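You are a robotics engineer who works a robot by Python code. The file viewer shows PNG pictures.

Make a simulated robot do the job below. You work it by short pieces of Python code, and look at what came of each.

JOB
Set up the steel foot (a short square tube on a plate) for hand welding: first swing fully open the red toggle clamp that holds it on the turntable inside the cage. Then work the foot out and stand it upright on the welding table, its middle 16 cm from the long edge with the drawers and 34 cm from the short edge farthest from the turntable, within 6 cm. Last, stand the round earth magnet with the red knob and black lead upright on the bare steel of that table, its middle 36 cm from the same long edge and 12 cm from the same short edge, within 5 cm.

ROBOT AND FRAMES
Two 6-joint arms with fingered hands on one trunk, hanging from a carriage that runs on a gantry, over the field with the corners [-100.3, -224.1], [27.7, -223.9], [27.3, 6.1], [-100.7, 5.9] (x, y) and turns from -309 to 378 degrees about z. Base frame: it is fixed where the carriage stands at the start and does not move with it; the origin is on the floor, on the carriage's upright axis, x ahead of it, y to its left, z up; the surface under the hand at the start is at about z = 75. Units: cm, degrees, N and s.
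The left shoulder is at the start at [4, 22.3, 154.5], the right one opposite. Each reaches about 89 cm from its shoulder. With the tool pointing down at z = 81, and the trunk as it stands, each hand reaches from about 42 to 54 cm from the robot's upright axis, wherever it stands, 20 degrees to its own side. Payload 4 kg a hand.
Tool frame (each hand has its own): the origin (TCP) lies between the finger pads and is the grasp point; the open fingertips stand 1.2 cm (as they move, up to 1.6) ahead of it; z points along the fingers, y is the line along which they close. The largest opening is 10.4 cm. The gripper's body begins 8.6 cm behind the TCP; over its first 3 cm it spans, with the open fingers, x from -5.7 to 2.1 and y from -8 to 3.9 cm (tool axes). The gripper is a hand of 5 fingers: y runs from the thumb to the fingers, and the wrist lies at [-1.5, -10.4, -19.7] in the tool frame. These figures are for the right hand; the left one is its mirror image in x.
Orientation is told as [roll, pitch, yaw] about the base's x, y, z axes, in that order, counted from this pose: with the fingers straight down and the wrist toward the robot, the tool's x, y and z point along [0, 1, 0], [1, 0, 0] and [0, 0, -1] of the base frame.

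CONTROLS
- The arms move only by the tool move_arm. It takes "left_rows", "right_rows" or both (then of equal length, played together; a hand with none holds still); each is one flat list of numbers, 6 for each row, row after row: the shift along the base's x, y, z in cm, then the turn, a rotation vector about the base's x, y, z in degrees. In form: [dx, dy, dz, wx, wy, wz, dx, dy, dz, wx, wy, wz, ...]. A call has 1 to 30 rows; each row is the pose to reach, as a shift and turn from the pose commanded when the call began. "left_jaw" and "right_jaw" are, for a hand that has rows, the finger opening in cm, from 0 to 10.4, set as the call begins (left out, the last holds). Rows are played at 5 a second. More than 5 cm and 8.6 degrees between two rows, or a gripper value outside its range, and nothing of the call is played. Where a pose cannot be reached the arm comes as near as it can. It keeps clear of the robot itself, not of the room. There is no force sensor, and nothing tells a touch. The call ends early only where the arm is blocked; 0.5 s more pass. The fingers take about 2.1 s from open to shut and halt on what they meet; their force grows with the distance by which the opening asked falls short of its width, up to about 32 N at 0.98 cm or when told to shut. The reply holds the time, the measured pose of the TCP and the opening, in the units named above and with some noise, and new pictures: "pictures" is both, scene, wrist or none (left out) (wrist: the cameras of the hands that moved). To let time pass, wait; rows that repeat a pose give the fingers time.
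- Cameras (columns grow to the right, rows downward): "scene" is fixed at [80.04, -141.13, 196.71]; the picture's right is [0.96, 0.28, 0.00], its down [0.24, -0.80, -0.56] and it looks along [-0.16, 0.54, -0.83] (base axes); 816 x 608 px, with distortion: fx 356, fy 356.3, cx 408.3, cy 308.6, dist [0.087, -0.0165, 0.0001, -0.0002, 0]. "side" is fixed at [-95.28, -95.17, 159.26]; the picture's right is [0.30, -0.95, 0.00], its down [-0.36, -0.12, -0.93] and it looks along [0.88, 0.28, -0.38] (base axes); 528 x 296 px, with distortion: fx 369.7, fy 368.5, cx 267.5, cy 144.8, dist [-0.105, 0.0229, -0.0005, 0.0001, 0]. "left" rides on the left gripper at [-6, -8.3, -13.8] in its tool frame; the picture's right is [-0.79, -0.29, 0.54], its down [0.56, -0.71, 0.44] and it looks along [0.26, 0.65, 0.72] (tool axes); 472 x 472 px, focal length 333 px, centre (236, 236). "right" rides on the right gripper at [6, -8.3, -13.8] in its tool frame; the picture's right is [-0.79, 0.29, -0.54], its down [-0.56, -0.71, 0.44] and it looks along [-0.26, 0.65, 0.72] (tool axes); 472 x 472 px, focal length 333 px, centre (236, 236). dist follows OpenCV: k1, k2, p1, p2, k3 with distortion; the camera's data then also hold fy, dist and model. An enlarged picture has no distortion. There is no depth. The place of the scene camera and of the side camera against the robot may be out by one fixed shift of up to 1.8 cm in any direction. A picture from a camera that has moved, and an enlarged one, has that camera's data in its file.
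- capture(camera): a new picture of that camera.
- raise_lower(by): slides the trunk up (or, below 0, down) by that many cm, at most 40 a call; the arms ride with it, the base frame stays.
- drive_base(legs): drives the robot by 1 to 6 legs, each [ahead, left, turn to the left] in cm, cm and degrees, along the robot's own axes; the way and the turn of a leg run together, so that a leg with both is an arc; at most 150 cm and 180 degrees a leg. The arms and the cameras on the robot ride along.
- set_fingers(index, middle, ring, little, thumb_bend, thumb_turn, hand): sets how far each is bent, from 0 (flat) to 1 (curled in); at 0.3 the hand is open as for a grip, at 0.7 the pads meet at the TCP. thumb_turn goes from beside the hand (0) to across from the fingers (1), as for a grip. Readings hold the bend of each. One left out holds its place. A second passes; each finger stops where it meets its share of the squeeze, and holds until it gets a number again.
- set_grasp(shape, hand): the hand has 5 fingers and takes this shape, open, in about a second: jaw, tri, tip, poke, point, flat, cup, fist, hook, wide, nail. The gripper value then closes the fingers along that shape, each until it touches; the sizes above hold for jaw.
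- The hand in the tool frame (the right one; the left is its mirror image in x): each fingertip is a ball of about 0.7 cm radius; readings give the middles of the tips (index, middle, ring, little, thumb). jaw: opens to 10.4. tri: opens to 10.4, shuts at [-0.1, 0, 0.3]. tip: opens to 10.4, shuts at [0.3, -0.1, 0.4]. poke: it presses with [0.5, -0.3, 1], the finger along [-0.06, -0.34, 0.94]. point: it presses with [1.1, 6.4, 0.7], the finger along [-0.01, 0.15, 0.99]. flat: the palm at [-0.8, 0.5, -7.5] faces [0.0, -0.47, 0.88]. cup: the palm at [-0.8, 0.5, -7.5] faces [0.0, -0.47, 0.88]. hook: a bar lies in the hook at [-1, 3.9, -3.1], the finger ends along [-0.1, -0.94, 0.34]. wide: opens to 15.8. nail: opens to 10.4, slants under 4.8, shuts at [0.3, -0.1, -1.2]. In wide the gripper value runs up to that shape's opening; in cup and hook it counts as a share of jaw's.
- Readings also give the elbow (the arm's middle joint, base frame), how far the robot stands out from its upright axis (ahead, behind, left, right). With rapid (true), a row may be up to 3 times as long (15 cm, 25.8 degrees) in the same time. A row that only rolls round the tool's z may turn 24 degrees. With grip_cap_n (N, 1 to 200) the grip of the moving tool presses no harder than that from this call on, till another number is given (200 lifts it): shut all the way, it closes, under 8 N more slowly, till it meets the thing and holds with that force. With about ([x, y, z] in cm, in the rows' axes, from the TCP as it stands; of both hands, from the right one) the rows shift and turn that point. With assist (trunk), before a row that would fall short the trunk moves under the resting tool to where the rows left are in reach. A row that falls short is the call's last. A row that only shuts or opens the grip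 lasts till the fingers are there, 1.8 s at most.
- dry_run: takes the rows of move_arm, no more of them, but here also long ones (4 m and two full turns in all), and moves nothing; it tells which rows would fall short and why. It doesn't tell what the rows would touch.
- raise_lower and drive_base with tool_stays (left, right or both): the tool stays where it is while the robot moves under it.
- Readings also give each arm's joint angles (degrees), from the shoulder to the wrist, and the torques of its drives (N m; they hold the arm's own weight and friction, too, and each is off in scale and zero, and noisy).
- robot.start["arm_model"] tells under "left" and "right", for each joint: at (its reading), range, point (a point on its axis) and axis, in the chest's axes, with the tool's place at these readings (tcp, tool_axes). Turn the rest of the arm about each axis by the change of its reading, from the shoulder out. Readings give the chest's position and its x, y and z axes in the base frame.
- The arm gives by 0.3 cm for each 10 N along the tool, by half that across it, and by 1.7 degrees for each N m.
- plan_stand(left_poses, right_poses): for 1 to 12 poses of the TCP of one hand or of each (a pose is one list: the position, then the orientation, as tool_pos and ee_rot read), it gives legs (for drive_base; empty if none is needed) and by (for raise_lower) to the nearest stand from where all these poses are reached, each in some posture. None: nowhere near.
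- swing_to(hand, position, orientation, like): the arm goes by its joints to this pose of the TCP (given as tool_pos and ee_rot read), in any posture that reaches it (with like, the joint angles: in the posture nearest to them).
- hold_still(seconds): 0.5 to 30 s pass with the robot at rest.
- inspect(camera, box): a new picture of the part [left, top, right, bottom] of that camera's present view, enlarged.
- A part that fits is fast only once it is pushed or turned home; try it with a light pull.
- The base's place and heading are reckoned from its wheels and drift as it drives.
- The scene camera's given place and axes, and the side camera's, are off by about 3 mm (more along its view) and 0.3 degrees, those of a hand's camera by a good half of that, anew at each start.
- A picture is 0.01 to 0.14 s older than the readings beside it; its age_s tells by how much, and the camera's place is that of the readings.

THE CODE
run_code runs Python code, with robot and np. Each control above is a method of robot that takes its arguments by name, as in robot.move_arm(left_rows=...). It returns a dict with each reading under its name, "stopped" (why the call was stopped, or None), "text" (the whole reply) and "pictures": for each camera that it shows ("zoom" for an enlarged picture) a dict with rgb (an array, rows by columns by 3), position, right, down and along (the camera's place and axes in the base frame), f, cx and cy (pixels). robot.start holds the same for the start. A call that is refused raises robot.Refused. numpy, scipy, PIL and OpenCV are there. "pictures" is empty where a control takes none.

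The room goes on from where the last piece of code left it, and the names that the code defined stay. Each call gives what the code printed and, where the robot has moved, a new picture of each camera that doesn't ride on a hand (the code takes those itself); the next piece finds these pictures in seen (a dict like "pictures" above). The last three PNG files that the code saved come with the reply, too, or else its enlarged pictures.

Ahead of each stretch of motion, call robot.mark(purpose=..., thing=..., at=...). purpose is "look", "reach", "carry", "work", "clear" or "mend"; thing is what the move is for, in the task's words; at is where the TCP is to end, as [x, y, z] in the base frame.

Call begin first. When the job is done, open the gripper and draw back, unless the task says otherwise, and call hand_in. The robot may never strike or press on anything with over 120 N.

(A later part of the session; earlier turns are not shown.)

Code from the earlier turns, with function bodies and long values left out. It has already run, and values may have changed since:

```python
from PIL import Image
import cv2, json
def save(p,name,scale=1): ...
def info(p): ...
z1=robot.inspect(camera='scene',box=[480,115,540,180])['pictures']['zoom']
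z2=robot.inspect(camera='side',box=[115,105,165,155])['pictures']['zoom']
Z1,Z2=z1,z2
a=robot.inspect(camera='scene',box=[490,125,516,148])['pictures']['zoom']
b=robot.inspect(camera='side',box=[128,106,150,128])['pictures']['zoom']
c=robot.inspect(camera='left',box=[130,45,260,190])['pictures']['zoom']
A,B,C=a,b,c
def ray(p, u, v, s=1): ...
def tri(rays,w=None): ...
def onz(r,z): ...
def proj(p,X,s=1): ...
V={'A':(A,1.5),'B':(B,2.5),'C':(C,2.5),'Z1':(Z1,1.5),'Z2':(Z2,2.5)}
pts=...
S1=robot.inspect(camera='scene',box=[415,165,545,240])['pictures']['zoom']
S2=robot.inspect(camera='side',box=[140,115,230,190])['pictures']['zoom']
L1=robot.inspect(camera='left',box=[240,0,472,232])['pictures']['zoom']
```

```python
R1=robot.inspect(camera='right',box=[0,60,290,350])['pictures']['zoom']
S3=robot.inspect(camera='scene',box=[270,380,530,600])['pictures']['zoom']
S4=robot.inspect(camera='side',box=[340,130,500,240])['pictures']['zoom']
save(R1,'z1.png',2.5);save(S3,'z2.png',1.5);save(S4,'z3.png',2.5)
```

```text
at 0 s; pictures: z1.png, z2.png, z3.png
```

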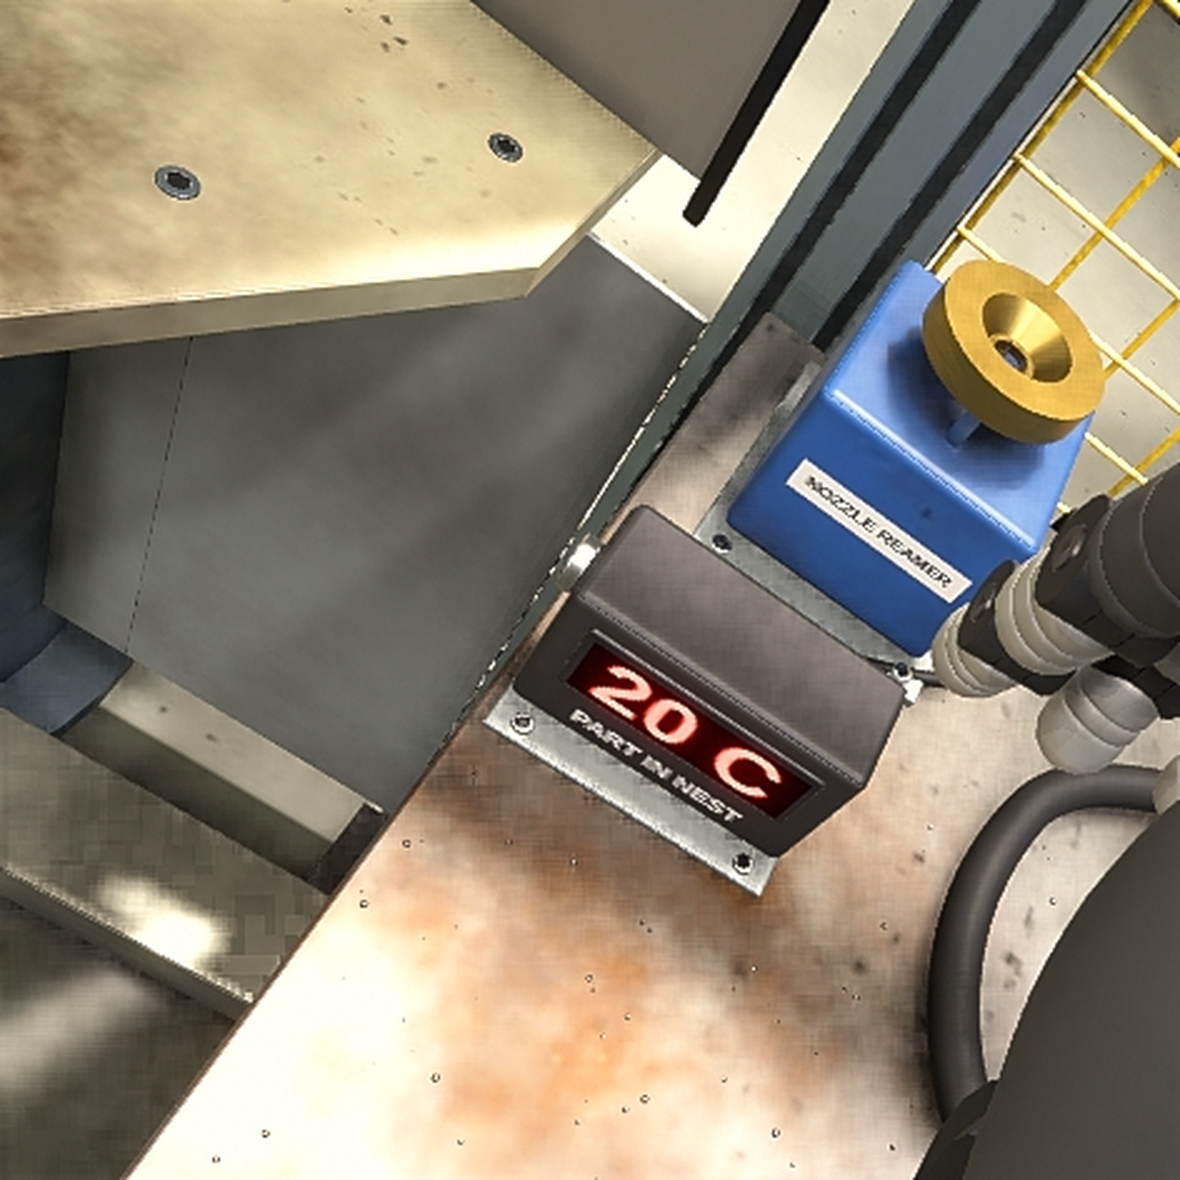

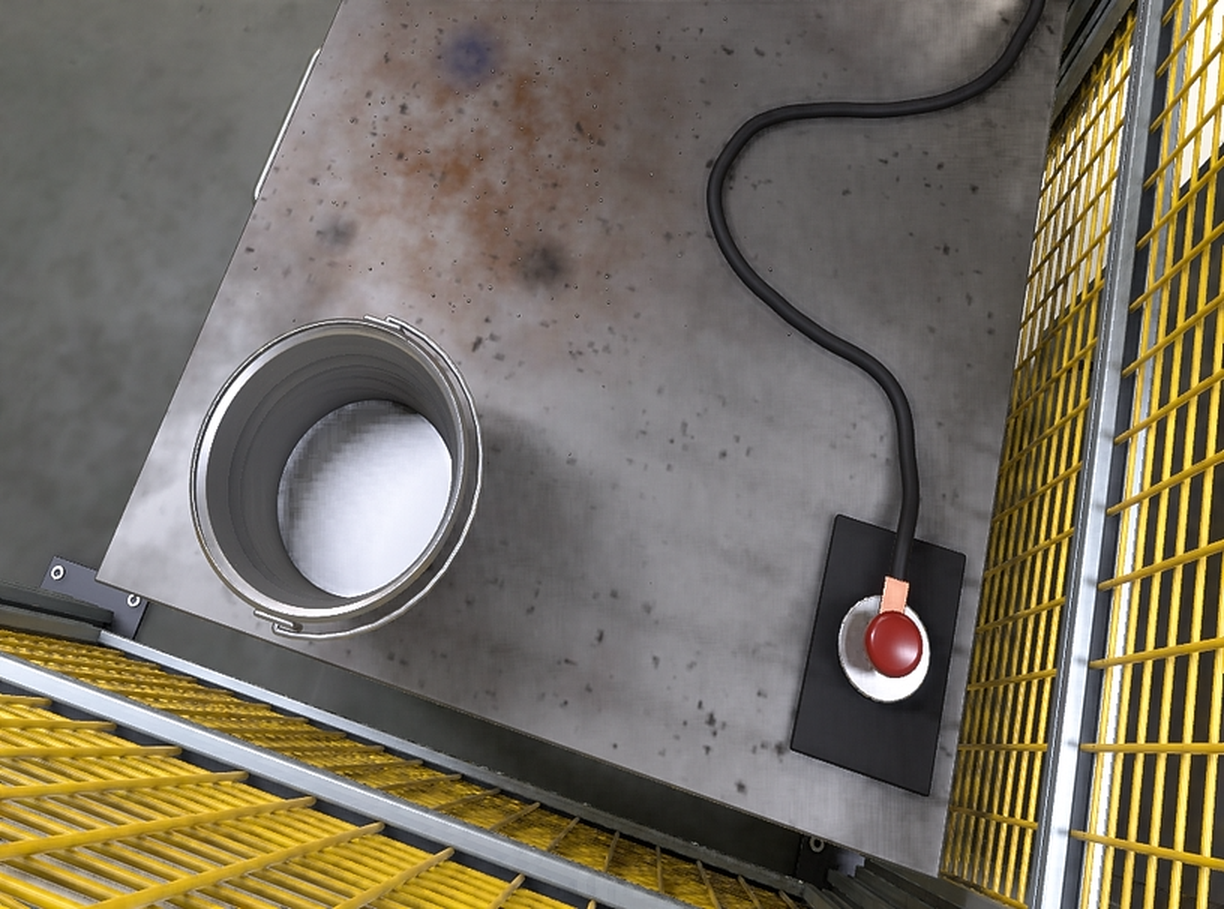

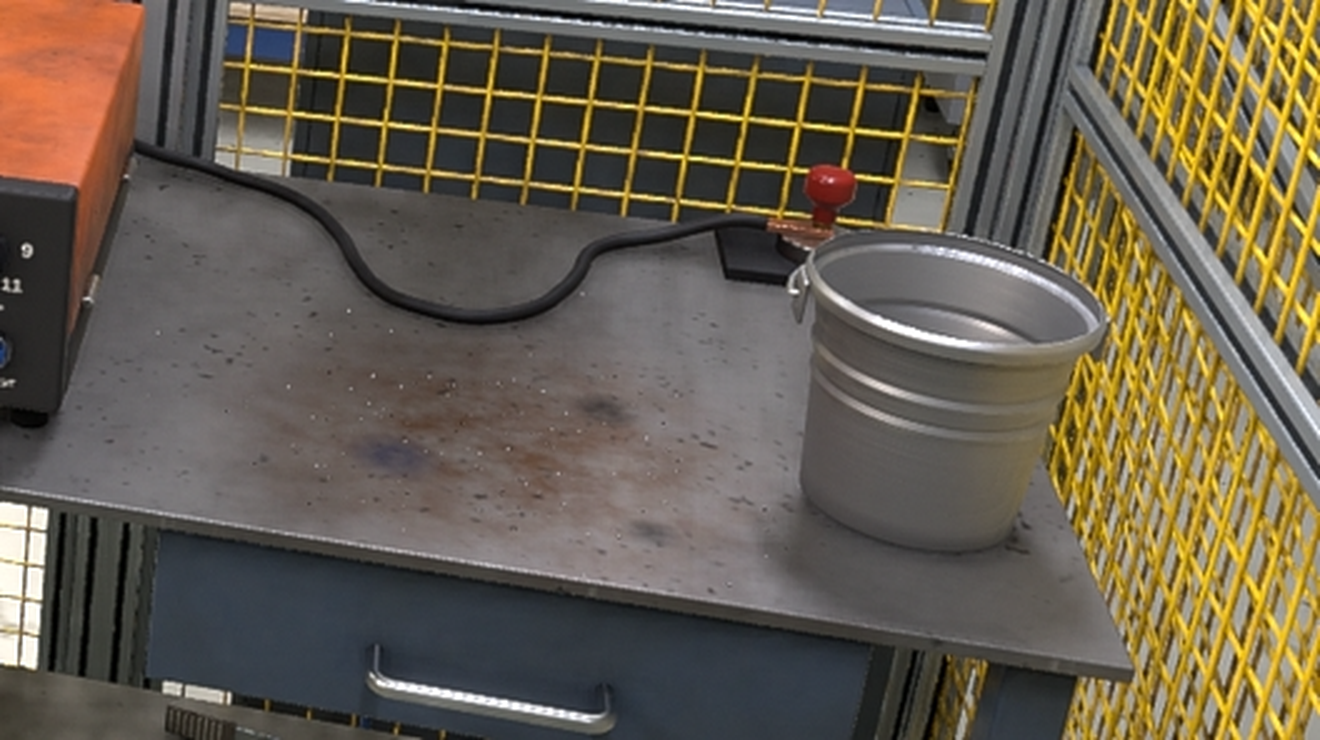

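```python
from scipy.optimize import least_squares
from scipy.spatial.transform import Rotation as Rot
V.update({'S1':(S1,1.5),'S2':(S2,2.5),'L1':(L1,2.5),'R1':(R1,2.5),'S3':(S3,1.5),'S4':(S4,2.5)})
camof={'A':'scene','Z1':'scene','S1':'scene','S3':'scene','B':'side','Z2':'side','S2':'side','S4':'side','C':'left','L1':'left','R1':'right'}
pts.update({
'tt_s1':dict(S1=(896,264),S2=(460,256),L1=(71,525),R1=(177,182)),
'tt_s2':dict(S1=(1085,360),S2=(625,206),L1=(90,344),R1=(505,146)),
'd_s1':dict(S1=(664,430),S2=(637,346),L1=(547,315),R1=(521,720)),
'd_s2':dict(S1=(640,528),S2=(755,361),L1=(742,160),R1=(742,861)),
'd_c2':dict(S1=(626,541),S2=(766,368),L1=(777,151),R1=(759,893)),
'd_c1':dict(S1=(657,421),S2=(615,349),L1=(536,341),R1=(484,720)),
'rm_s':dict(S1=(853,488),R1=(721,541)),
'tab_c_far_near':dict(S1=(1099,501),L1=(276,166),R1=(769,313)),
'tab_c_front_near':dict(S1=(47,308),S2=(263,605)),
'tt_corner':dict(S1=(622,165),S2=(240,346),L1=(107,806)),
'wire':dict(S1=(377,372),L1=(806,486)),
'tab_c_front_end':dict(S3=(96,579),S4=(1133,668)),
'blue':dict(S3=(467,55),S4=(393,455)),
'dark':dict(S3=(543,265),S4=(603,408)),
'grey':dict(S3=(337,234),S4=(650,531)),
'mat_c':dict(S3=(836,516),S4=(724,273)),
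'knob':dict(S3=(895,645),S4=(830,180)),
})
cams=['scene','side','left','right']
names=list(pts)
def corr(p,cam,x):
    i=cams.index(cam); t=x[3+6*i:6+6*i]+(x[:3] if i<2 else 0); R=Rot.from_rotvec(np.radians(x[6+6*i:9+6*i]))
    q=dict(p); q['position']=p['position']+t
    for k in('right','down','along'): q[k]=R.apply(p[k])
    return q
def resid(x):
    r=[x[:3]/1.2]
    for i in range(4):
        r+= [x[3+6*i:6+6*i]/(0.3 if i<2 else 0.15), x[6+6*i:9+6*i]/(0.25 if i<2 else 0.13)]
    Vc={n:corr(V[n][0],camof[n],x) for n in camof}
    for k in names:
        rays=[ray(Vc[n],*uv,V[n][1]) for n,uv in pts[k].items()]
        X,res=tri(rays)
        sg=0.4 if k in('blue','dark','grey','knob') else 0.06
        r+= [e/sg for e in res]
    return np.concatenate(r)
sol=least_squares(resid,np.zeros(27),loss='soft_l1'); xc=sol.x
print(xc[:3]); print(xc[3:].reshape(4,6))
Vc={n:corr(V[n][0],camof[n],xc) for n in camof}
P={}
for k in names:
    X,res=tri([ray(Vc[n],*uv,V[n][1]) for n,uv in pts[k].items()]); P[k]=X
    print(k,X,np.round([np.linalg.norm(e) for e in res],2))
```

```text
[ 0.49  0.94 -0.98]
[[ 0.04 -0.1   0.01  0.    0.21 -0.06]
 [-0.01  0.16 -0.06 -0.11 -0.05 -0.15]
 [ 0.03 -0.03  0.05 -0.03 -0.12  0.01]
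 [-0.04  0.01 -0.04  0.03  0.06  0.13]]
htop [76.4  37.69 96.43] [0.02 0.01 0.03]
hbot [76.15 38.07 92.12] [0.   0.06 0.06]
blk_tfr [74.29 39.37 94.74] [0.05 0.08 0.04]
blk_tfl [74.23 44.89 94.75] [0.07 0.07 0.02]
blk_trr [86.27 39.34 94.75] [0.02 0.03 0.02]
blk_bfl [74.13 44.84 90.21] [0.02 0.02]
blk_brr [86.39 39.4  90.13] [0.02 0.02]
s_fr [75.12 40.34 95.13] [0.02 0.   0.02]
s_fl [75.11 43.91 95.1 ] [0.01 0.02 0.01]
s_rr [85.   40.35 95.09] [0.01 0.01 0.02]
cyl [78.71 41.55 97.8 ] [0.05 0.01 0.04]
br_bo [74.41 37.76 88.94] [0.04 0.03 0.03]
br_to [74.38 37.75 91.36] [0.03 0.05 0.03]
br_ti [74.35 39.24 91.31] [0.01 0.02 0.02]
br_bi [74.22 39.17 88.99] [0.01 0.01]
bs_fr [72.48 36.5  77.63] [0.04 0.05 0.02]
bs_rr [84.94 36.5  77.61] [0.04 0.04 0.02]
fp_fr [73.74 38.03 78.16] [0.03 0.   0.03]
fp_rr [83.64 38.   78.19] [0.02 0.02 0.02]
fp_fl [73.69 44.78 78.22] [0.01 0.01]
post_t [70.83 44.01 85.49] [0.01 0.11 0.1 ]
post_b [70.79 43.97 74.97] [0.05 0.05 0.01]
tack_fr [76.88 39.51 78.32] [0.05 0.06 0.02]
tack_rr [80.68 39.54 78.3 ] [0.04 0.05 0.05]
tack_fl [76.58 43.21 78.35] [0.07 0.03 0.05]
base_tfr [71.61 35.53 77.43] [0.03 0.06 0.05]
base_bfr [71.61 35.55 75.09] [0.08 0.09 0.02]
base_trr [85.89 35.58 77.4 ] [0.02 0.04 0.04]
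hole_f [74.91 41.5  78.24] [0.03 0.01 0.02]
tt_s1 [85.97 29.73 75.06] [0.01 0.01 0.04 0.02]
tt_s2 [96.91 24.27 75.1 ] [0.02 0.04 0.01 0.01]
d_s1 [75.96 11.6  75.42] [0.1  0.16 0.05 0.07]
d_s2 [75.98  3.67 75.44] [0.01 0.03 0.05 0.02]
d_c2 [75.44  2.69 75.27] [0.02 0.04 0.02 0.02]
d_c1 [75.37 12.53 75.27] [0.03 0.04 0.04 0.  ]
rm_s [86.24  9.6  75.71] [0.05 0.05]
tab_c_far_near [98.79 13.01 74.92] [0.07 0.08 0.06]
tab_c_front_near [41.34 13.04 74.89] [0. 0.]
tt_corner [69.73 34.63 74.82] [0.07 0.15 0.11]
wire [60.23 11.45 75.94] [0.01 0.01]
tab_c_front_end [  41.82 -142.18   75.19] [0.08 0.08]
blue [  53.24 -100.37   75.43] [0.02 0.02]
dark [  64.33 -114.23   75.49] [0.03 0.03]
grey [  48.65 -116.35   75.32] [0.05 0.05]
mat_c [  88.92 -124.36   75.93] [0.03 0.03]
knob [  93.46 -131.24   82.92] [0.02 0.02]
at 0 s; pictures: none, as the robot has not moved
```

```python
C2=robot.inspect(camera='left',box=[160,80,215,135])['pictures']['zoom']
C3=robot.inspect(camera='left',box=[175,115,245,185])['pictures']['zoom']
A2=robot.inspect(camera='scene',box=[494,138,520,172])['pictures']['zoom']
def gam(p,name,s,g=0.6):
    im=(255*(p['rgb']/255.)**g).astype(np.uint8)
    Image.fromarray(im).resize((int(im.shape[1]*s),int(im.shape[0]*s)),Image.LANCZOS).save(name)
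gam(C2,'z1.png',2.5);gam(C3,'z2.png',2.5);gam(A2,'z3.png',1.5)
```

```text
at 0 s; pictures: z1.png, z2.png, z3.png
```

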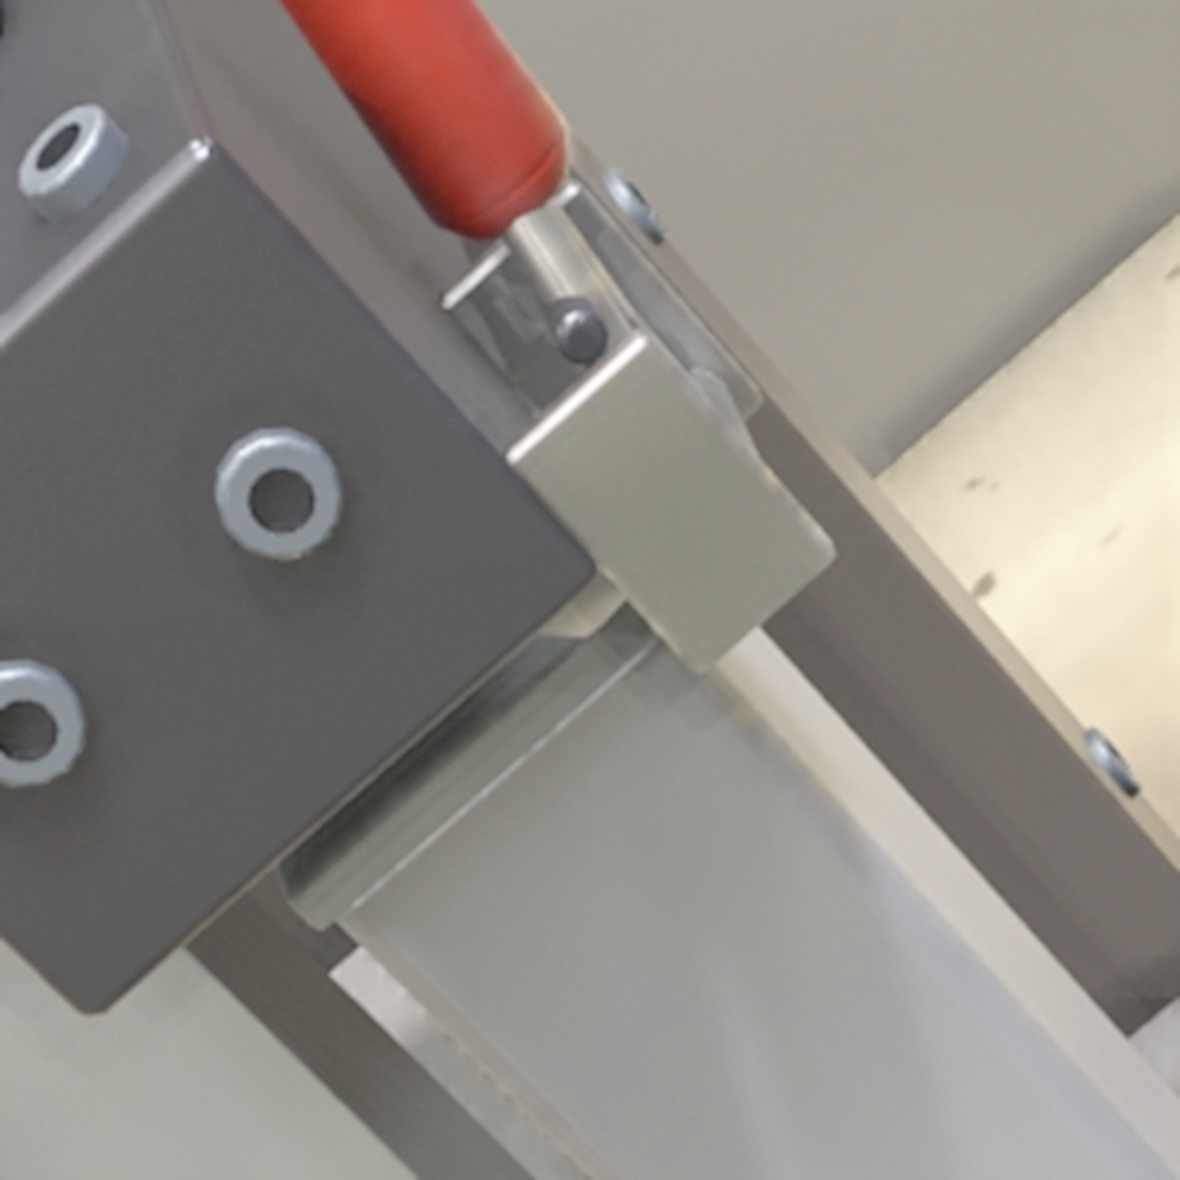

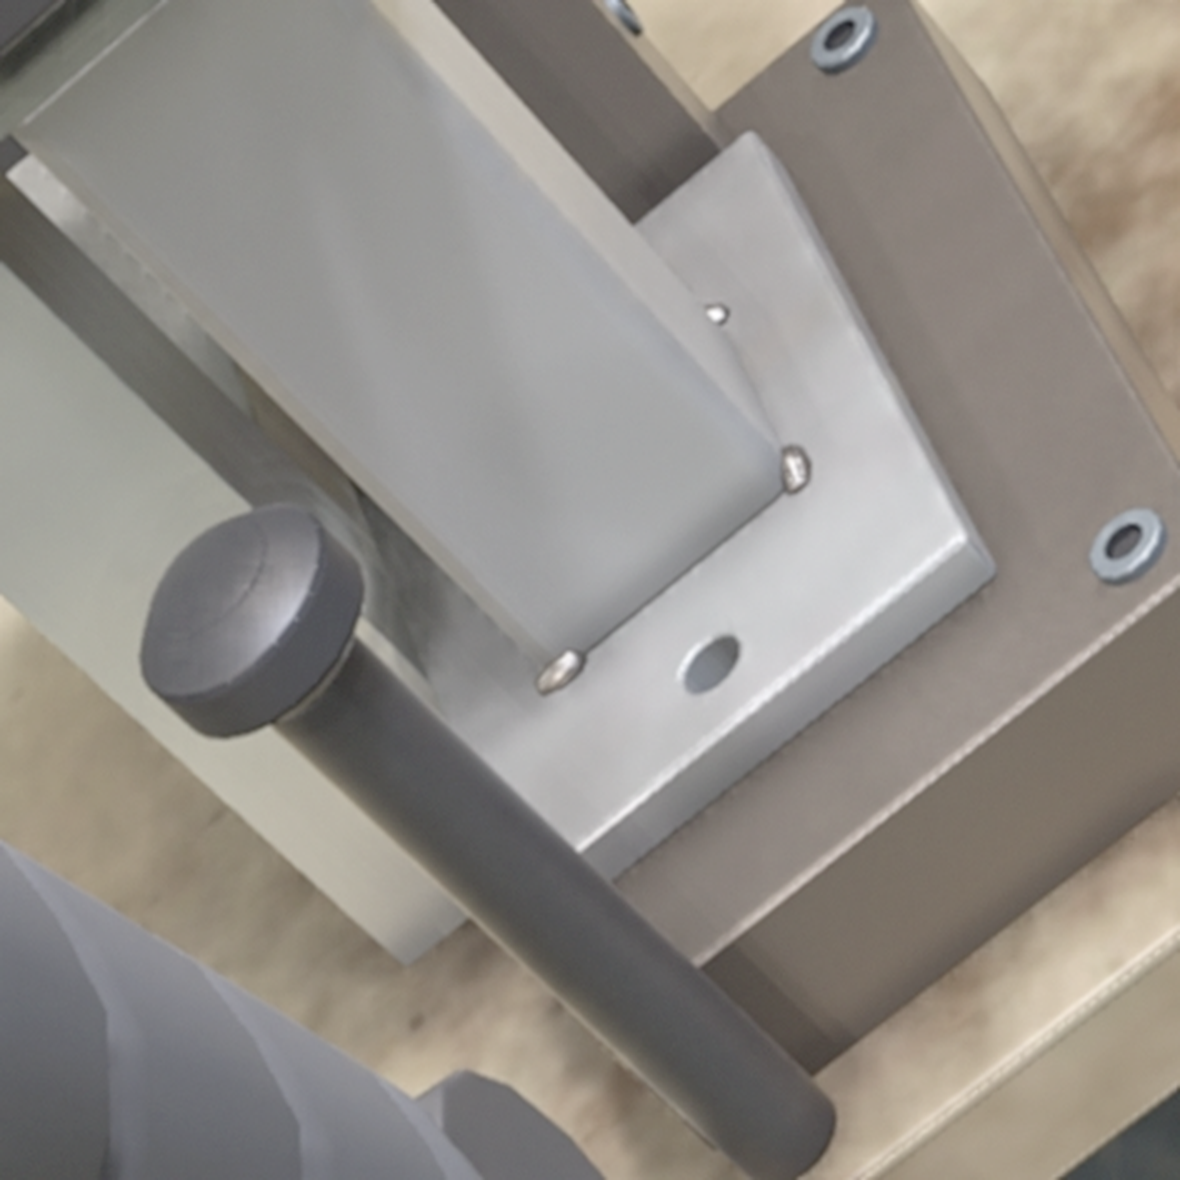

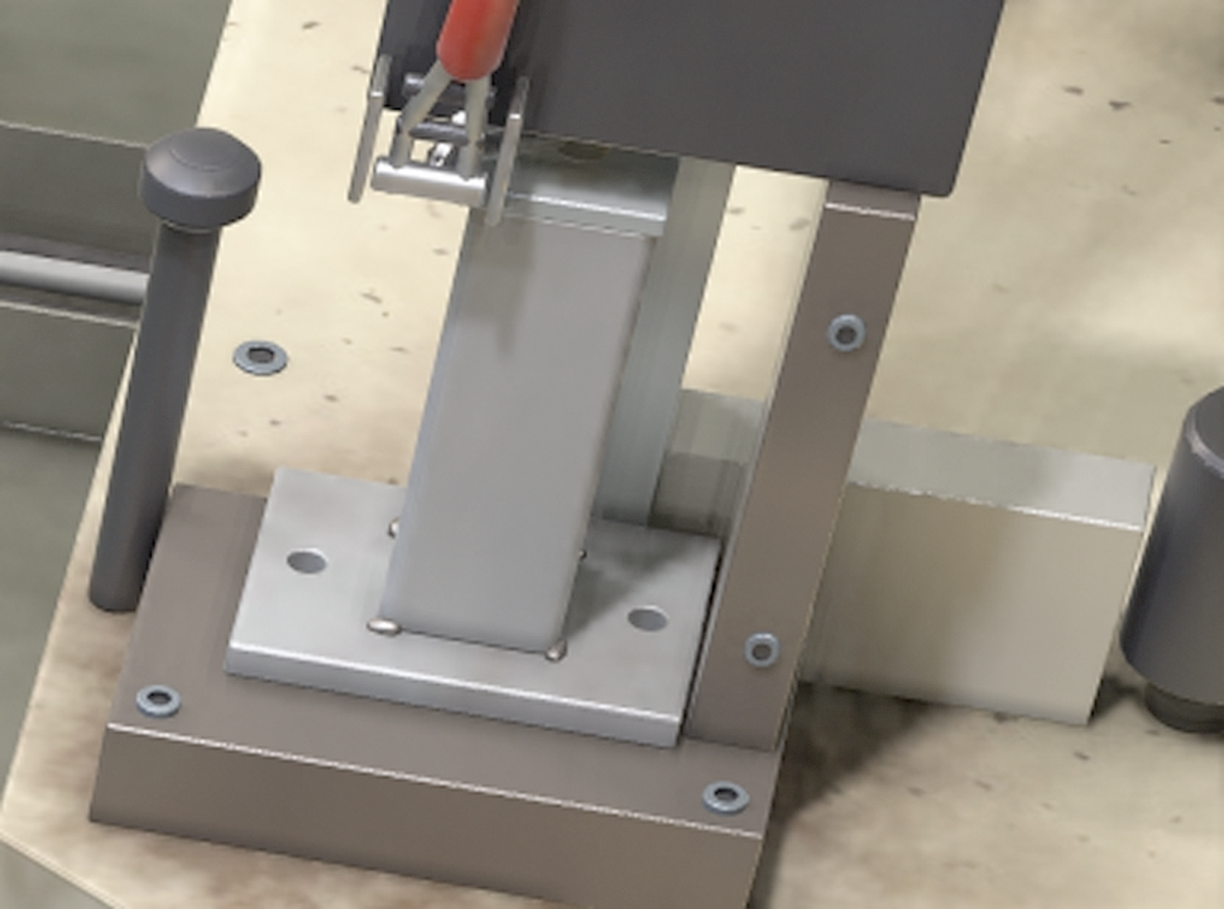

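```python
V.update({'C2':(C2,2.5),'C3':(C3,2.5),'A2':(A2,1.5)}); camof.update({'C2':'left','C3':'left','A2':'scene'})
Vc={n:corr(V[n][0],camof[n],xc) for n in camof}
def T(**o):
    X,res=tri([ray(Vc[n],*uv,V[n][1]) for n,uv in o.items()]); return X,np.round([np.linalg.norm(e) for e in res],2)
def onp(n,uv,ax,val):
    o,d=ray(Vc[n],*uv,V[n][1]); return o+d*(val-o[ax])/d[ax]
print('rod far',T(A=(587,626),B=(745,543),C2=(703,390)))
print('rod near',T(A=(480,608),B=(672,581)))
print('rod near x',onp('A',(480,608),0,74.9), onp('A',(587,626),0,77.1))
print('dark top rod near',T(A=(510,518),B=(653,461),C2=(580,330)))
print('dark mid rod',T(A=(540,566),B=(697,499)))
print('far cheek bottom outer',T(A=(596,658),B=(765,560),C2=(762,402)))
print('cap top rr',T(A=(767,650),B=(812,512)))
print('cap bot rr',T(A=(765,670),B=(814,530)))
print('cap top fl',T(B=(477,555),C2=(283,895)))
print('cap bot fl',T(B=(479,577),C2=(320,930)))
print('upright top fr',T(A=(931,638),B=(944,390)))
print('upright top rr',T(A=(1018,651),B=(1007,360)))
print('upright bottom',onp('A2',(688,735),2,77.4),onp('A2',(775,750),2,77.4))
print('pad',onp('A',(690,585),2,88.6),onp('C2',(570,637),2,88.6),onp('C2',(622,600),2,88.6))
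print('leg bottom',onp('C3',(408,963),2,75.05),onp('C3',(465,920),2,75.05))
print('base fl',onp('A2',(175,486),2,77.4))
print('plate rl',onp('A2',(720,540),2,78.2),onp('A2',(277,468),2,78.2))
print('plate bottom',onp('A2',(226,671),1,38.02),onp('A2',(676,746),1,38.02))
print('tube',onp('A2',(383,622),2,78.25),onp('A2',(555,650),2,78.25),onp('C3',(570,660),2,78.25),onp('C3',(783,480),2,78.25))
print('hole r',onp('A2',(647,618),2,78.25),onp('A2',(306,562),2,78.25))
print('reamer top',T(S1=(998,385),S2=(834,92),R1=(1020,335)))
print('display top',T(S1=(703,336),S2=(622,247),R1=(578,598)))
print('end far corner',onp('S3',(937,877),2,75.2))
print('bucket',T(S3=(337,473),S4=(955,295)))
```

```text
rod far (array([76.99, 38.07, 89.4 ]), array([0.06, 0.07, 0.02]))
rod near (array([74.75, 38.  , 89.43]), array([0.08, 0.08]))
rod near x [74.9  33.22 92.37] [77.1  32.65 92.7 ]
dark top rod near (array([74.96, 38.2 , 91.45]), array([0.01, 0.03, 0.03]))
dark mid rod (array([75.78, 38.02, 90.58]), array([0.04, 0.04]))
far cheek bottom outer (array([77.28, 37.84, 88.91]), array([0.05, 0.06, 0.08]))
cap top rr (array([80.73, 39.46, 88.65]), array([0.08, 0.08]))
cap bot rr (array([80.79, 39.48, 88.24]), array([0.04, 0.04]))
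cap top fl (array([76.81, 43.62, 88.59]), array([0., 0.]))
cap bot fl (array([76.72, 43.58, 88.19]), array([0.02, 0.02]))
upright top fr (array([83.94, 38.68, 89.99]), array([0.03, 0.03]))
upright top rr (array([85.73, 38.58, 90.05]), array([0.05, 0.05]))
upright bottom [83.91 38.79 77.4 ] [85.81 38.78 77.4 ]
pad [78.84 41.64 88.6 ] [76.89 40.27 88.6 ] [76.78 39.71 88.6 ]
leg bottom [78.5  47.84 75.05] [78.46 46.87 75.05]
base fl [71.56 44.82 77.4 ]
plate rl [83.63 44.92 78.2 ] [73.72 44.88 78.2 ]
plate bottom [73.79 38.02 77.57] [83.7  38.02 77.6 ]
tube [76.87 39.74 78.25] [80.66 39.77 78.25] [76.8  43.09 78.25] [76.93 39.67 78.25]
hole r [82.45 41.5  78.25] [74.89 41.47 78.25]
reamer top (array([91.54,  5.74, 86.54]), array([0.14, 0.13, 0.1 ]))
display top (array([76.75, 12.33, 81.17]), array([0.07, 0.04, 0.11]))
end far corner [  99.25 -141.91   75.2 ]
bucket (array([  58.14, -132.66,   90.23]), array([0.06, 0.06]))
at 0 s; pictures: none, as the robot has not moved
```

```python
sc=robot.capture(camera='scene')['pictures']['scene']; sd=robot.capture(camera='side')['pictures']['side']
save(sc,'z1.png',2); save(sd,'z2.png',3)
Q=robot.inspect(camera='side',box=[80,10,220,140])['pictures']['zoom']; save(Q,'z3.png',3)
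V.update({'SC':(sc,2),'SD':(sd,3),'Q':(Q,3)}); camof.update({'SC':'scene','SD':'side','Q':'side'})
Vc={n:corr(V[n][0],camof[n],xc) for n in camof}
```

```text
at 0 s; pictures: z1.png, z2.png, z3.png
```

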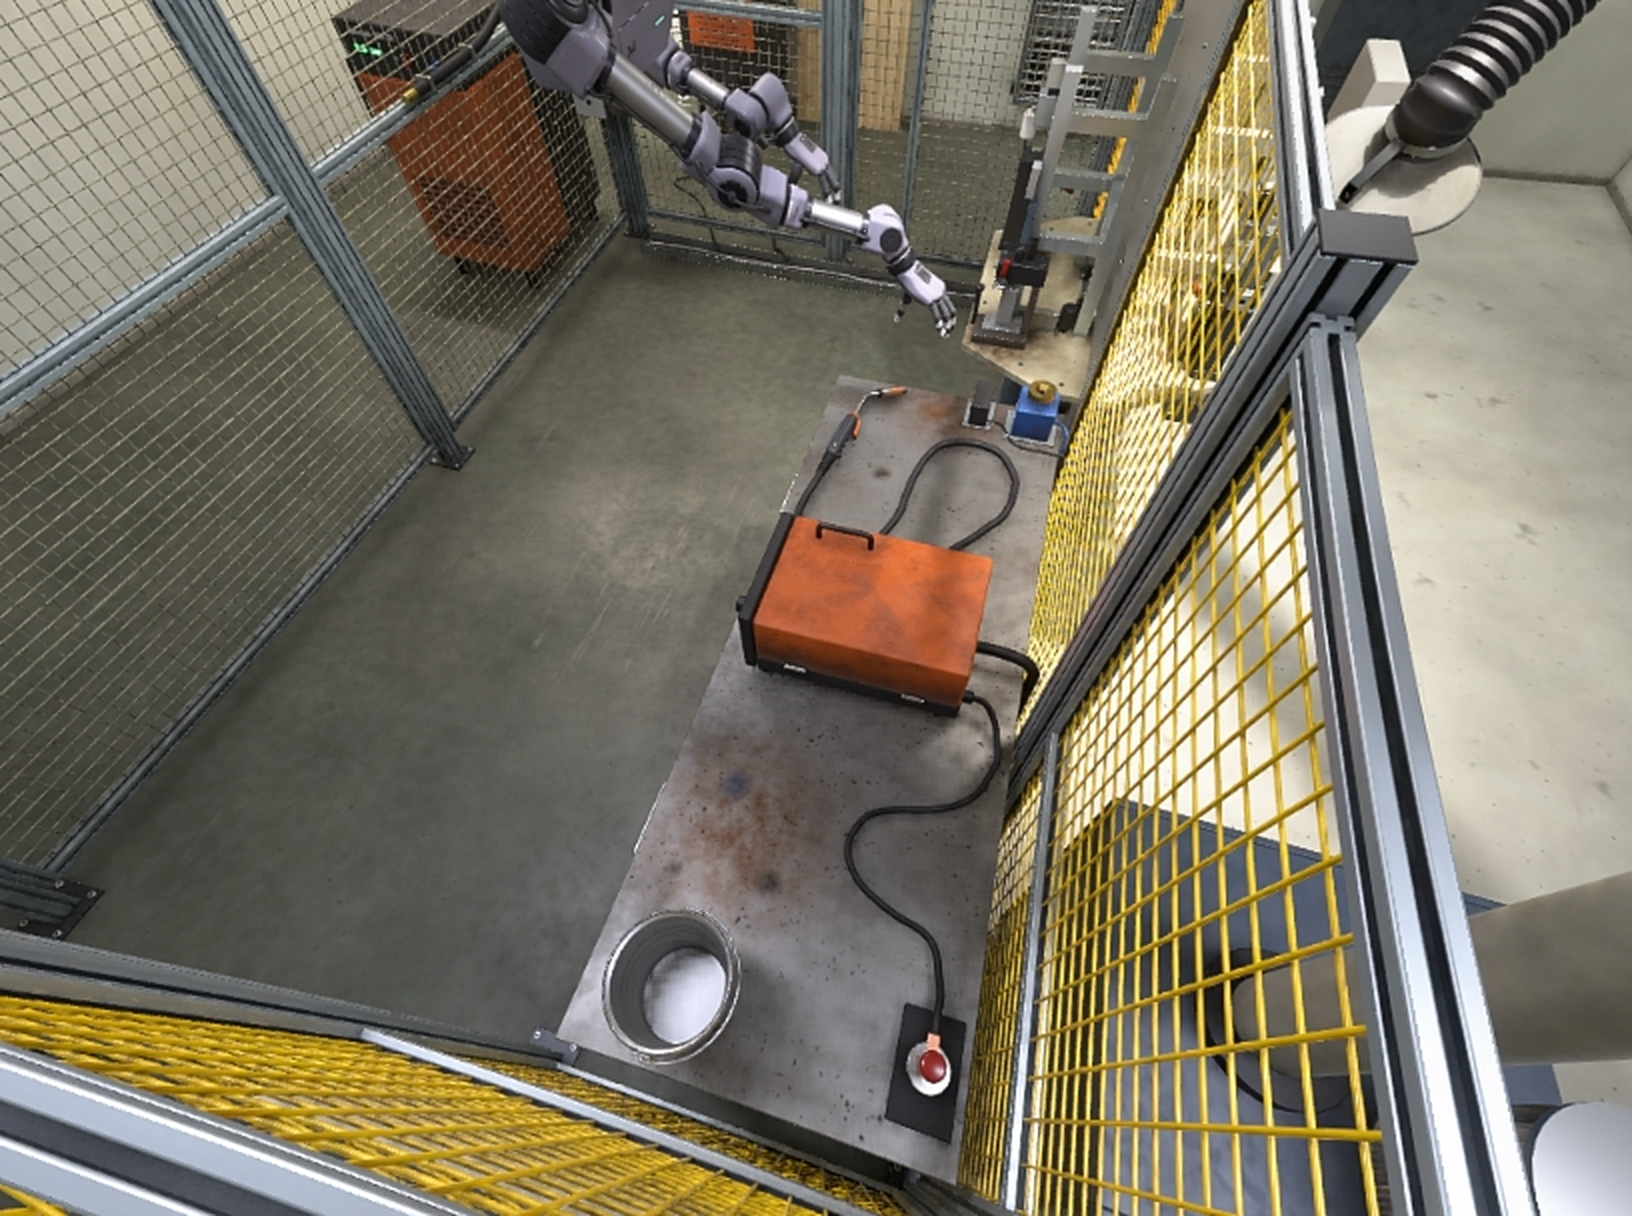

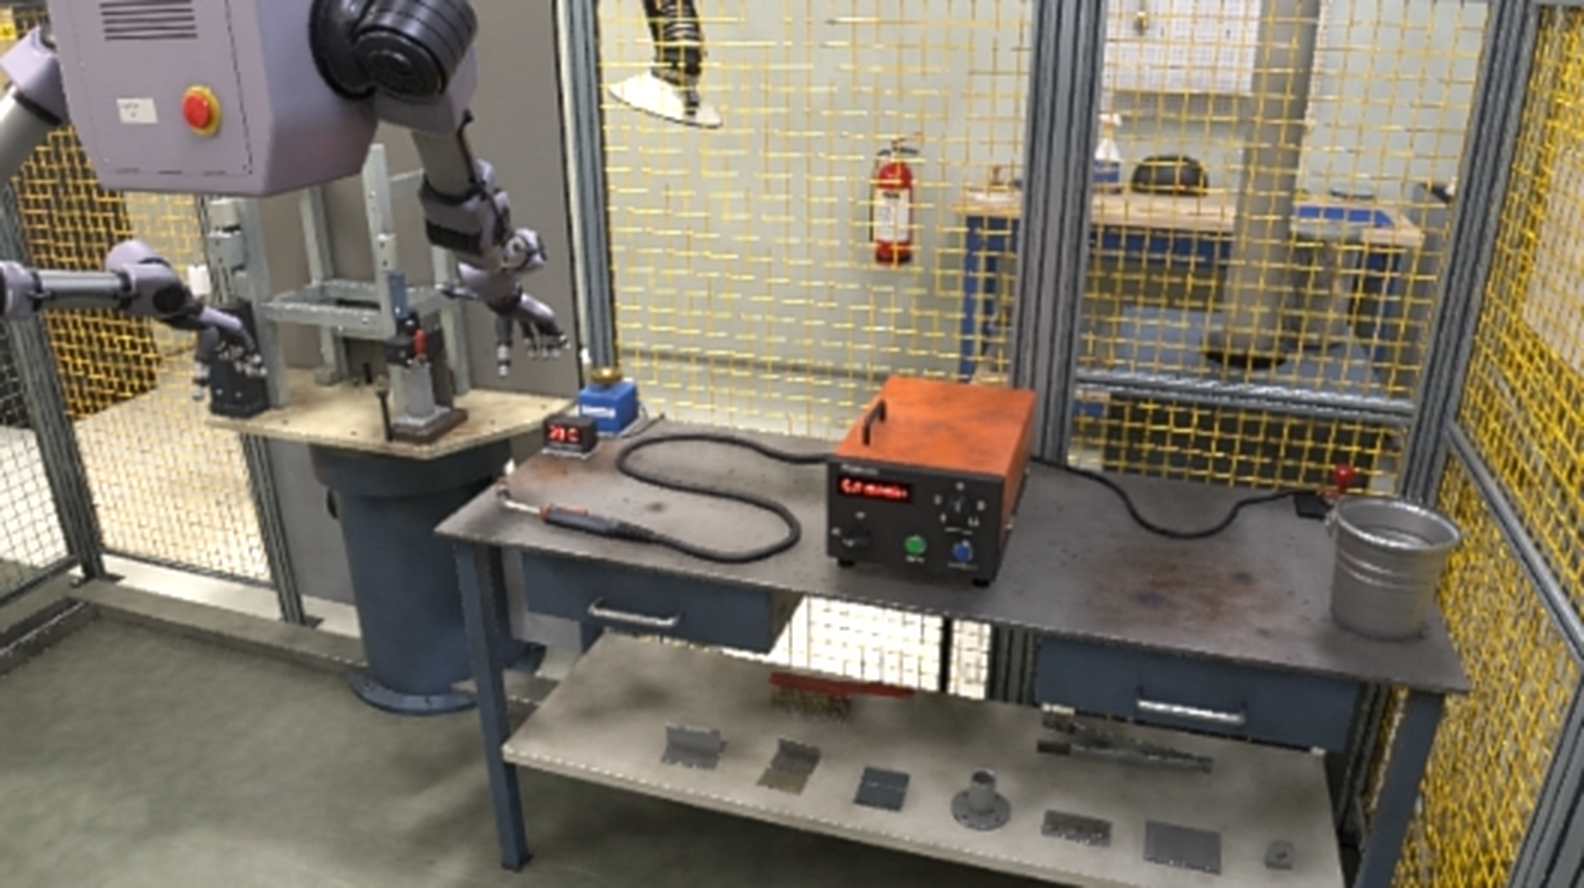

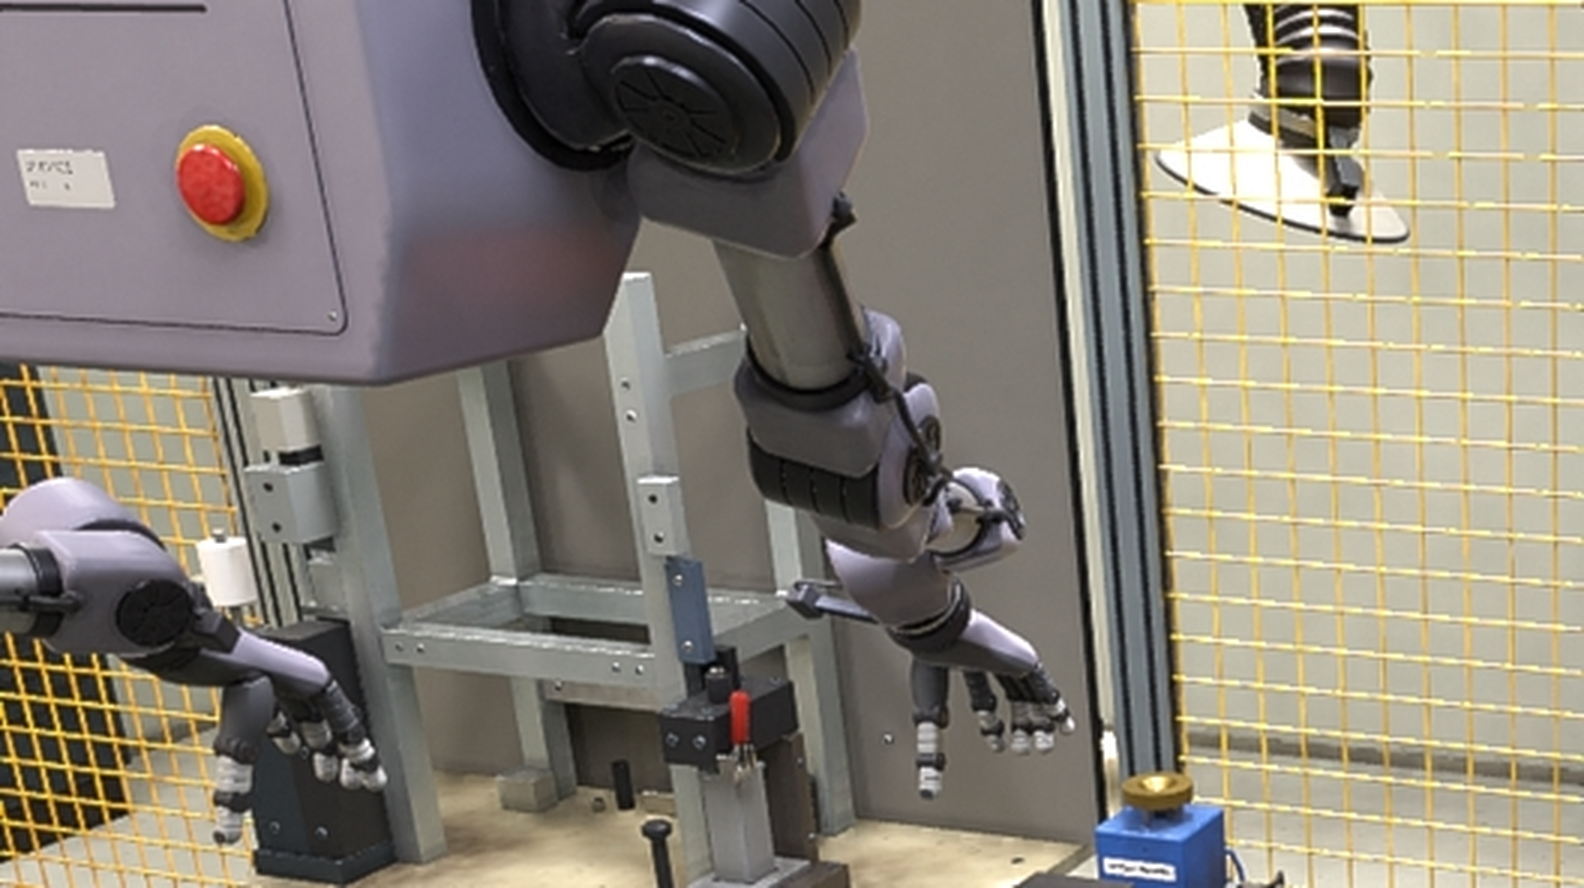

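```python
for k,uv in dict(post_mid=(448,452),post_far=(640,235),post_near=(62,908),plate_end=(555,1048),door=(835,262),doorR=(965,285),e1=(0,935),e2=(360,1025)).items(): print(k,onp('SC',uv,2,0))
print('welder top rear near',T(SC=(991,560),SD=(889,378)))
print('welder top rear far',T(SC=(974,673),SD=(1035,391)))
print('welder top front near',T(SC=(783,514),SD=(828,460)))
print('welder top front far',T(SC=(741,621),SD=(1003,482)))
print('welder handle',T(SC=(871,536),SD=(882,402)))
print('frame top',T(SC=(1088,8),Q=(634,274)))
print('blue plate',T(A=(770,110),Q=(683,660)),T(A=(850,120),Q=(712,660)))
print('black bar top',T(A=(945,122),Q=(737,655)))
print('trunk bottom',onp('SD',(262,192),0,-16),onp('SD',(100,187),0,-16),onp('SD',(365,170),0,12))
print('end fence rail',onp('SD',(1450,428),1,-148),onp('S4',(1075,75),1,-148), onp('SC',(365,1035),2,100), onp('SC',(890,1210),2,100))
print('back fence rail',onp('SC',(1052,740),2,100),onp('SC',(1012,1200),2,100))
AM=robot.start['arm_model']
def fkc(side,q,full=False):
    m=AM[side]; R=np.eye(3); t=np.zeros(3); ps=[]
    for i in range(7):
        p=np.array(m['point'][i]); ps.append(R@p+t)
        ax=np.array(m['axis'][i])
        if not ax.any(): continue
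        Ri=Rot.from_rotvec(ax/np.linalg.norm(ax)*np.radians(q[i]-m['at'][i])).as_matrix()
        t=t+R@(p-Ri@p); R=R@Ri
    pos=R@np.array(m['tcp'])+t; M=R@np.array(m['tool_axes']).T
    return (pos,M,ps) if full else (pos,M)
R0=np.array([[0,1,0],[1,0,0],[0,0,-1.]]).T
def ori(rpy): return Rot.from_euler('xyz',rpy,degrees=True).as_matrix()@R0
def rpy(M): return Rot.from_matrix(M@R0.T).as_euler('xyz',degrees=True)
def Rz(a): return Rot.from_euler('z',a,degrees=True).as_matrix()
def fk(side,q,st):
    pos,M,ps=fkc(side,q,True); Z=Rz(st[2]); c=np.array([st[0],st[1],st[3]])
    return Z@pos+c,Z@M,[Z@p+c for p in ps]
idx=[0,1,3,4,5,6]
def ik(side,pos,M,st,q0):
    rg=np.array(AM[side]['range'])[idx]
    def f(x):
        q=np.zeros(7);q[idx]=x; p,Mm,_=fk(side,q,st)
        return np.r_[p-pos,Rot.from_matrix(Mm@M.T).as_rotvec()*30]
    x0=np.clip(np.array(q0)[idx],rg[:,0]+.01,rg[:,1]-.01)
    s=least_squares(f,x0,bounds=(rg[:,0],rg[:,1]),max_nfev=60)
    q=np.zeros(7);q[idx]=s.x
    return q,np.linalg.norm(s.fun),np.min(np.minimum(s.x-rg[:,0],rg[:,1]-s.x))
qR=np.array(robot.start['right_joint angles']);qL=np.array(robot.start['left_joint angles'])
print(fk('right',qR,[0,0,0,154.5]))
```

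```text
post_mid [-114.68   19.96    0.  ]
post_far [-107.53  182.58    0.  ]
post_near [-111.48 -148.51   -0.  ]
plate_end [  18.45 -145.01    0.  ]
door [ -7.9  188.36   0.  ]
doorR [ 56.03 186.31   0.  ]
e1 [-119.83 -156.91    0.  ]
e2 [ -26.79 -152.32    0.  ]
welder top rear near (array([ 87.58, -52.49,  93.03]), array([0.23, 0.23]))
welder top rear far (array([ 88.43, -77.81,  93.49]), array([0.29, 0.29]))
welder top front near (array([ 47.69, -52.91,  93.64]), array([0.21, 0.21]))
welder top front far (array([ 48.29, -78.34,  93.45]), array([0.16, 0.16]))
welder handle (array([ 65.69, -56.38,  96.8 ]), array([0.07, 0.07]))
frame top (array([ 80.38,  47.27, 135.78]), array([4.5, 4.5]))
blue plate (array([78.16, 44.29, 98.04]), array([0.61, 0.61])) (array([79.83, 42.84, 98.22]), array([0.05, 0.05]))
black bar top (array([81.71, 41.77, 98.61]), array([0.33, 0.33]))
trunk bottom [-16.   -17.88 141.81] [-16.     2.67 141.61] [ 12.    -6.85 139.13]
end fence rail [  99.84 -148.     90.69] [ 100.35 -148.     91.16] [  29.21 -146.85  100.  ] [  89.37 -145.34  100.  ]
back fence rail [100.38 -89.27 100.  ] [ 100.98 -140.99  100.  ]
(array([61.99,  5.82, 98.1 ]), array([[ 0.,  1., -0.],
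       [ 1., -0.,  0.],
       [ 0., -0., -1.]]), [array([  4.  , -15.24, 154.5 ]), array([  4. , -22.3, 154.5]), array([ 10.08, -18.8 , 146.93]), array([ 26.61, -10.64, 131.13]), array([ 34.61,  -7.27, 125.52]), array([ 51.55,   4.32, 117.82]), array([ 54.86,   4.32, 113.43])])
at 0 s; pictures: none, as the robot has not moved
```

```python
import itertools,time
H=np.array([76.0,38.1,89.4])
def hpose(phi,roll,r=5.9,yaw=0):
    # handle angle phi from upright toward -y; grip point r from the hinge
    g=H+np.array([0.3,-r*np.sin(np.radians(phi)),r*np.cos(np.radians(phi))])
    M=ori([roll,0,yaw]); return g-M@np.array([-0.15,0,0.35]),M
seq=[(hpose(3,15)[0]+[0,-1.5,6],ori([15,0,0])),hpose(3,15),hpose(30,35),hpose(60,60),hpose(95,85),
     (np.array([78.7,30,85.2]),ori([85,0,0])),(np.array([78.7,41.2,85.2]),ori([85,0,0])),(np.array([78.7,30,86]),ori([85,0,0]))]
def evalst(st,q0,seq=seq):
    q=q0; out=[];mm=999
    for pos,M in seq:
        q,e,m=ik('right',pos,M,st,q)
        if e>0.1: return None
        out.append(q);mm=min(mm,m)
    return mm,np.array(out)
qF=qR.copy(); qF[4]-=180; qF[5]*=-1; qF[6]+=180
t0=time.time();res=[]
for x,y,h,z in itertools.product([15,26],[0,5],[20,35,50,65,80],[154.5,144,134,124]):
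    for nm,q0 in(('cur',qR),('flip',qF)):
        r=evalst([x,y,h,z],q0)
        if r: res.append((r[0],nm,(x,y,h,z),r[1]))
res.sort(key=lambda r:-r[0]); print(time.time()-t0,len(res))
for r in res[:25]: print(round(r[0],1),r[1],r[2])
for nm in('cur','flip'):
    rr=[r for r in res if r[1]==nm]
    if rr: print(nm,rr[0][2]);print(rr[0][3])
print(robot.plan_stand(right_poses=[list(p)+list(rpy(M)) for p,M in seq])['text'])
```

```text
13.652513027191162 5
24.3 flip (15, 0, 65, 134)
20.8 flip (15, 5, 65, 134)
13.9 flip (15, 5, 50, 124)
11.1 flip (15, 0, 50, 124)
3.9 flip (15, 5, 50, 134)
flip (15, 0, 65, 134)
[[ 26.17   9.21   0.    94.11 -18.08 -90.7   63.04]
 [ 24.25   7.21   0.    85.27 -20.38 -80.64  66.86]
 [  8.7   15.05   0.    98.23  -9.34 -63.86  81.51]
 [ -5.32  20.41   0.    93.14 -16.34 -26.88 111.44]
 [ -6.63  24.46   0.    87.28  90.18  12.03  22.67]
 [ -1.61  18.72   0.    67.71  34.22  19.16  74.15]
 [ 18.03  10.71   0.    44.72  20.76  22.77  78.58]
 [ -2.78  19.67   0.    71.45  40.17  17.09  68.97]]
legs: [[7.55, 6.07, 0.0], [0.0, 0.0, 60.0]]
by: -40.0
at 0 s; pictures: scene, side
```

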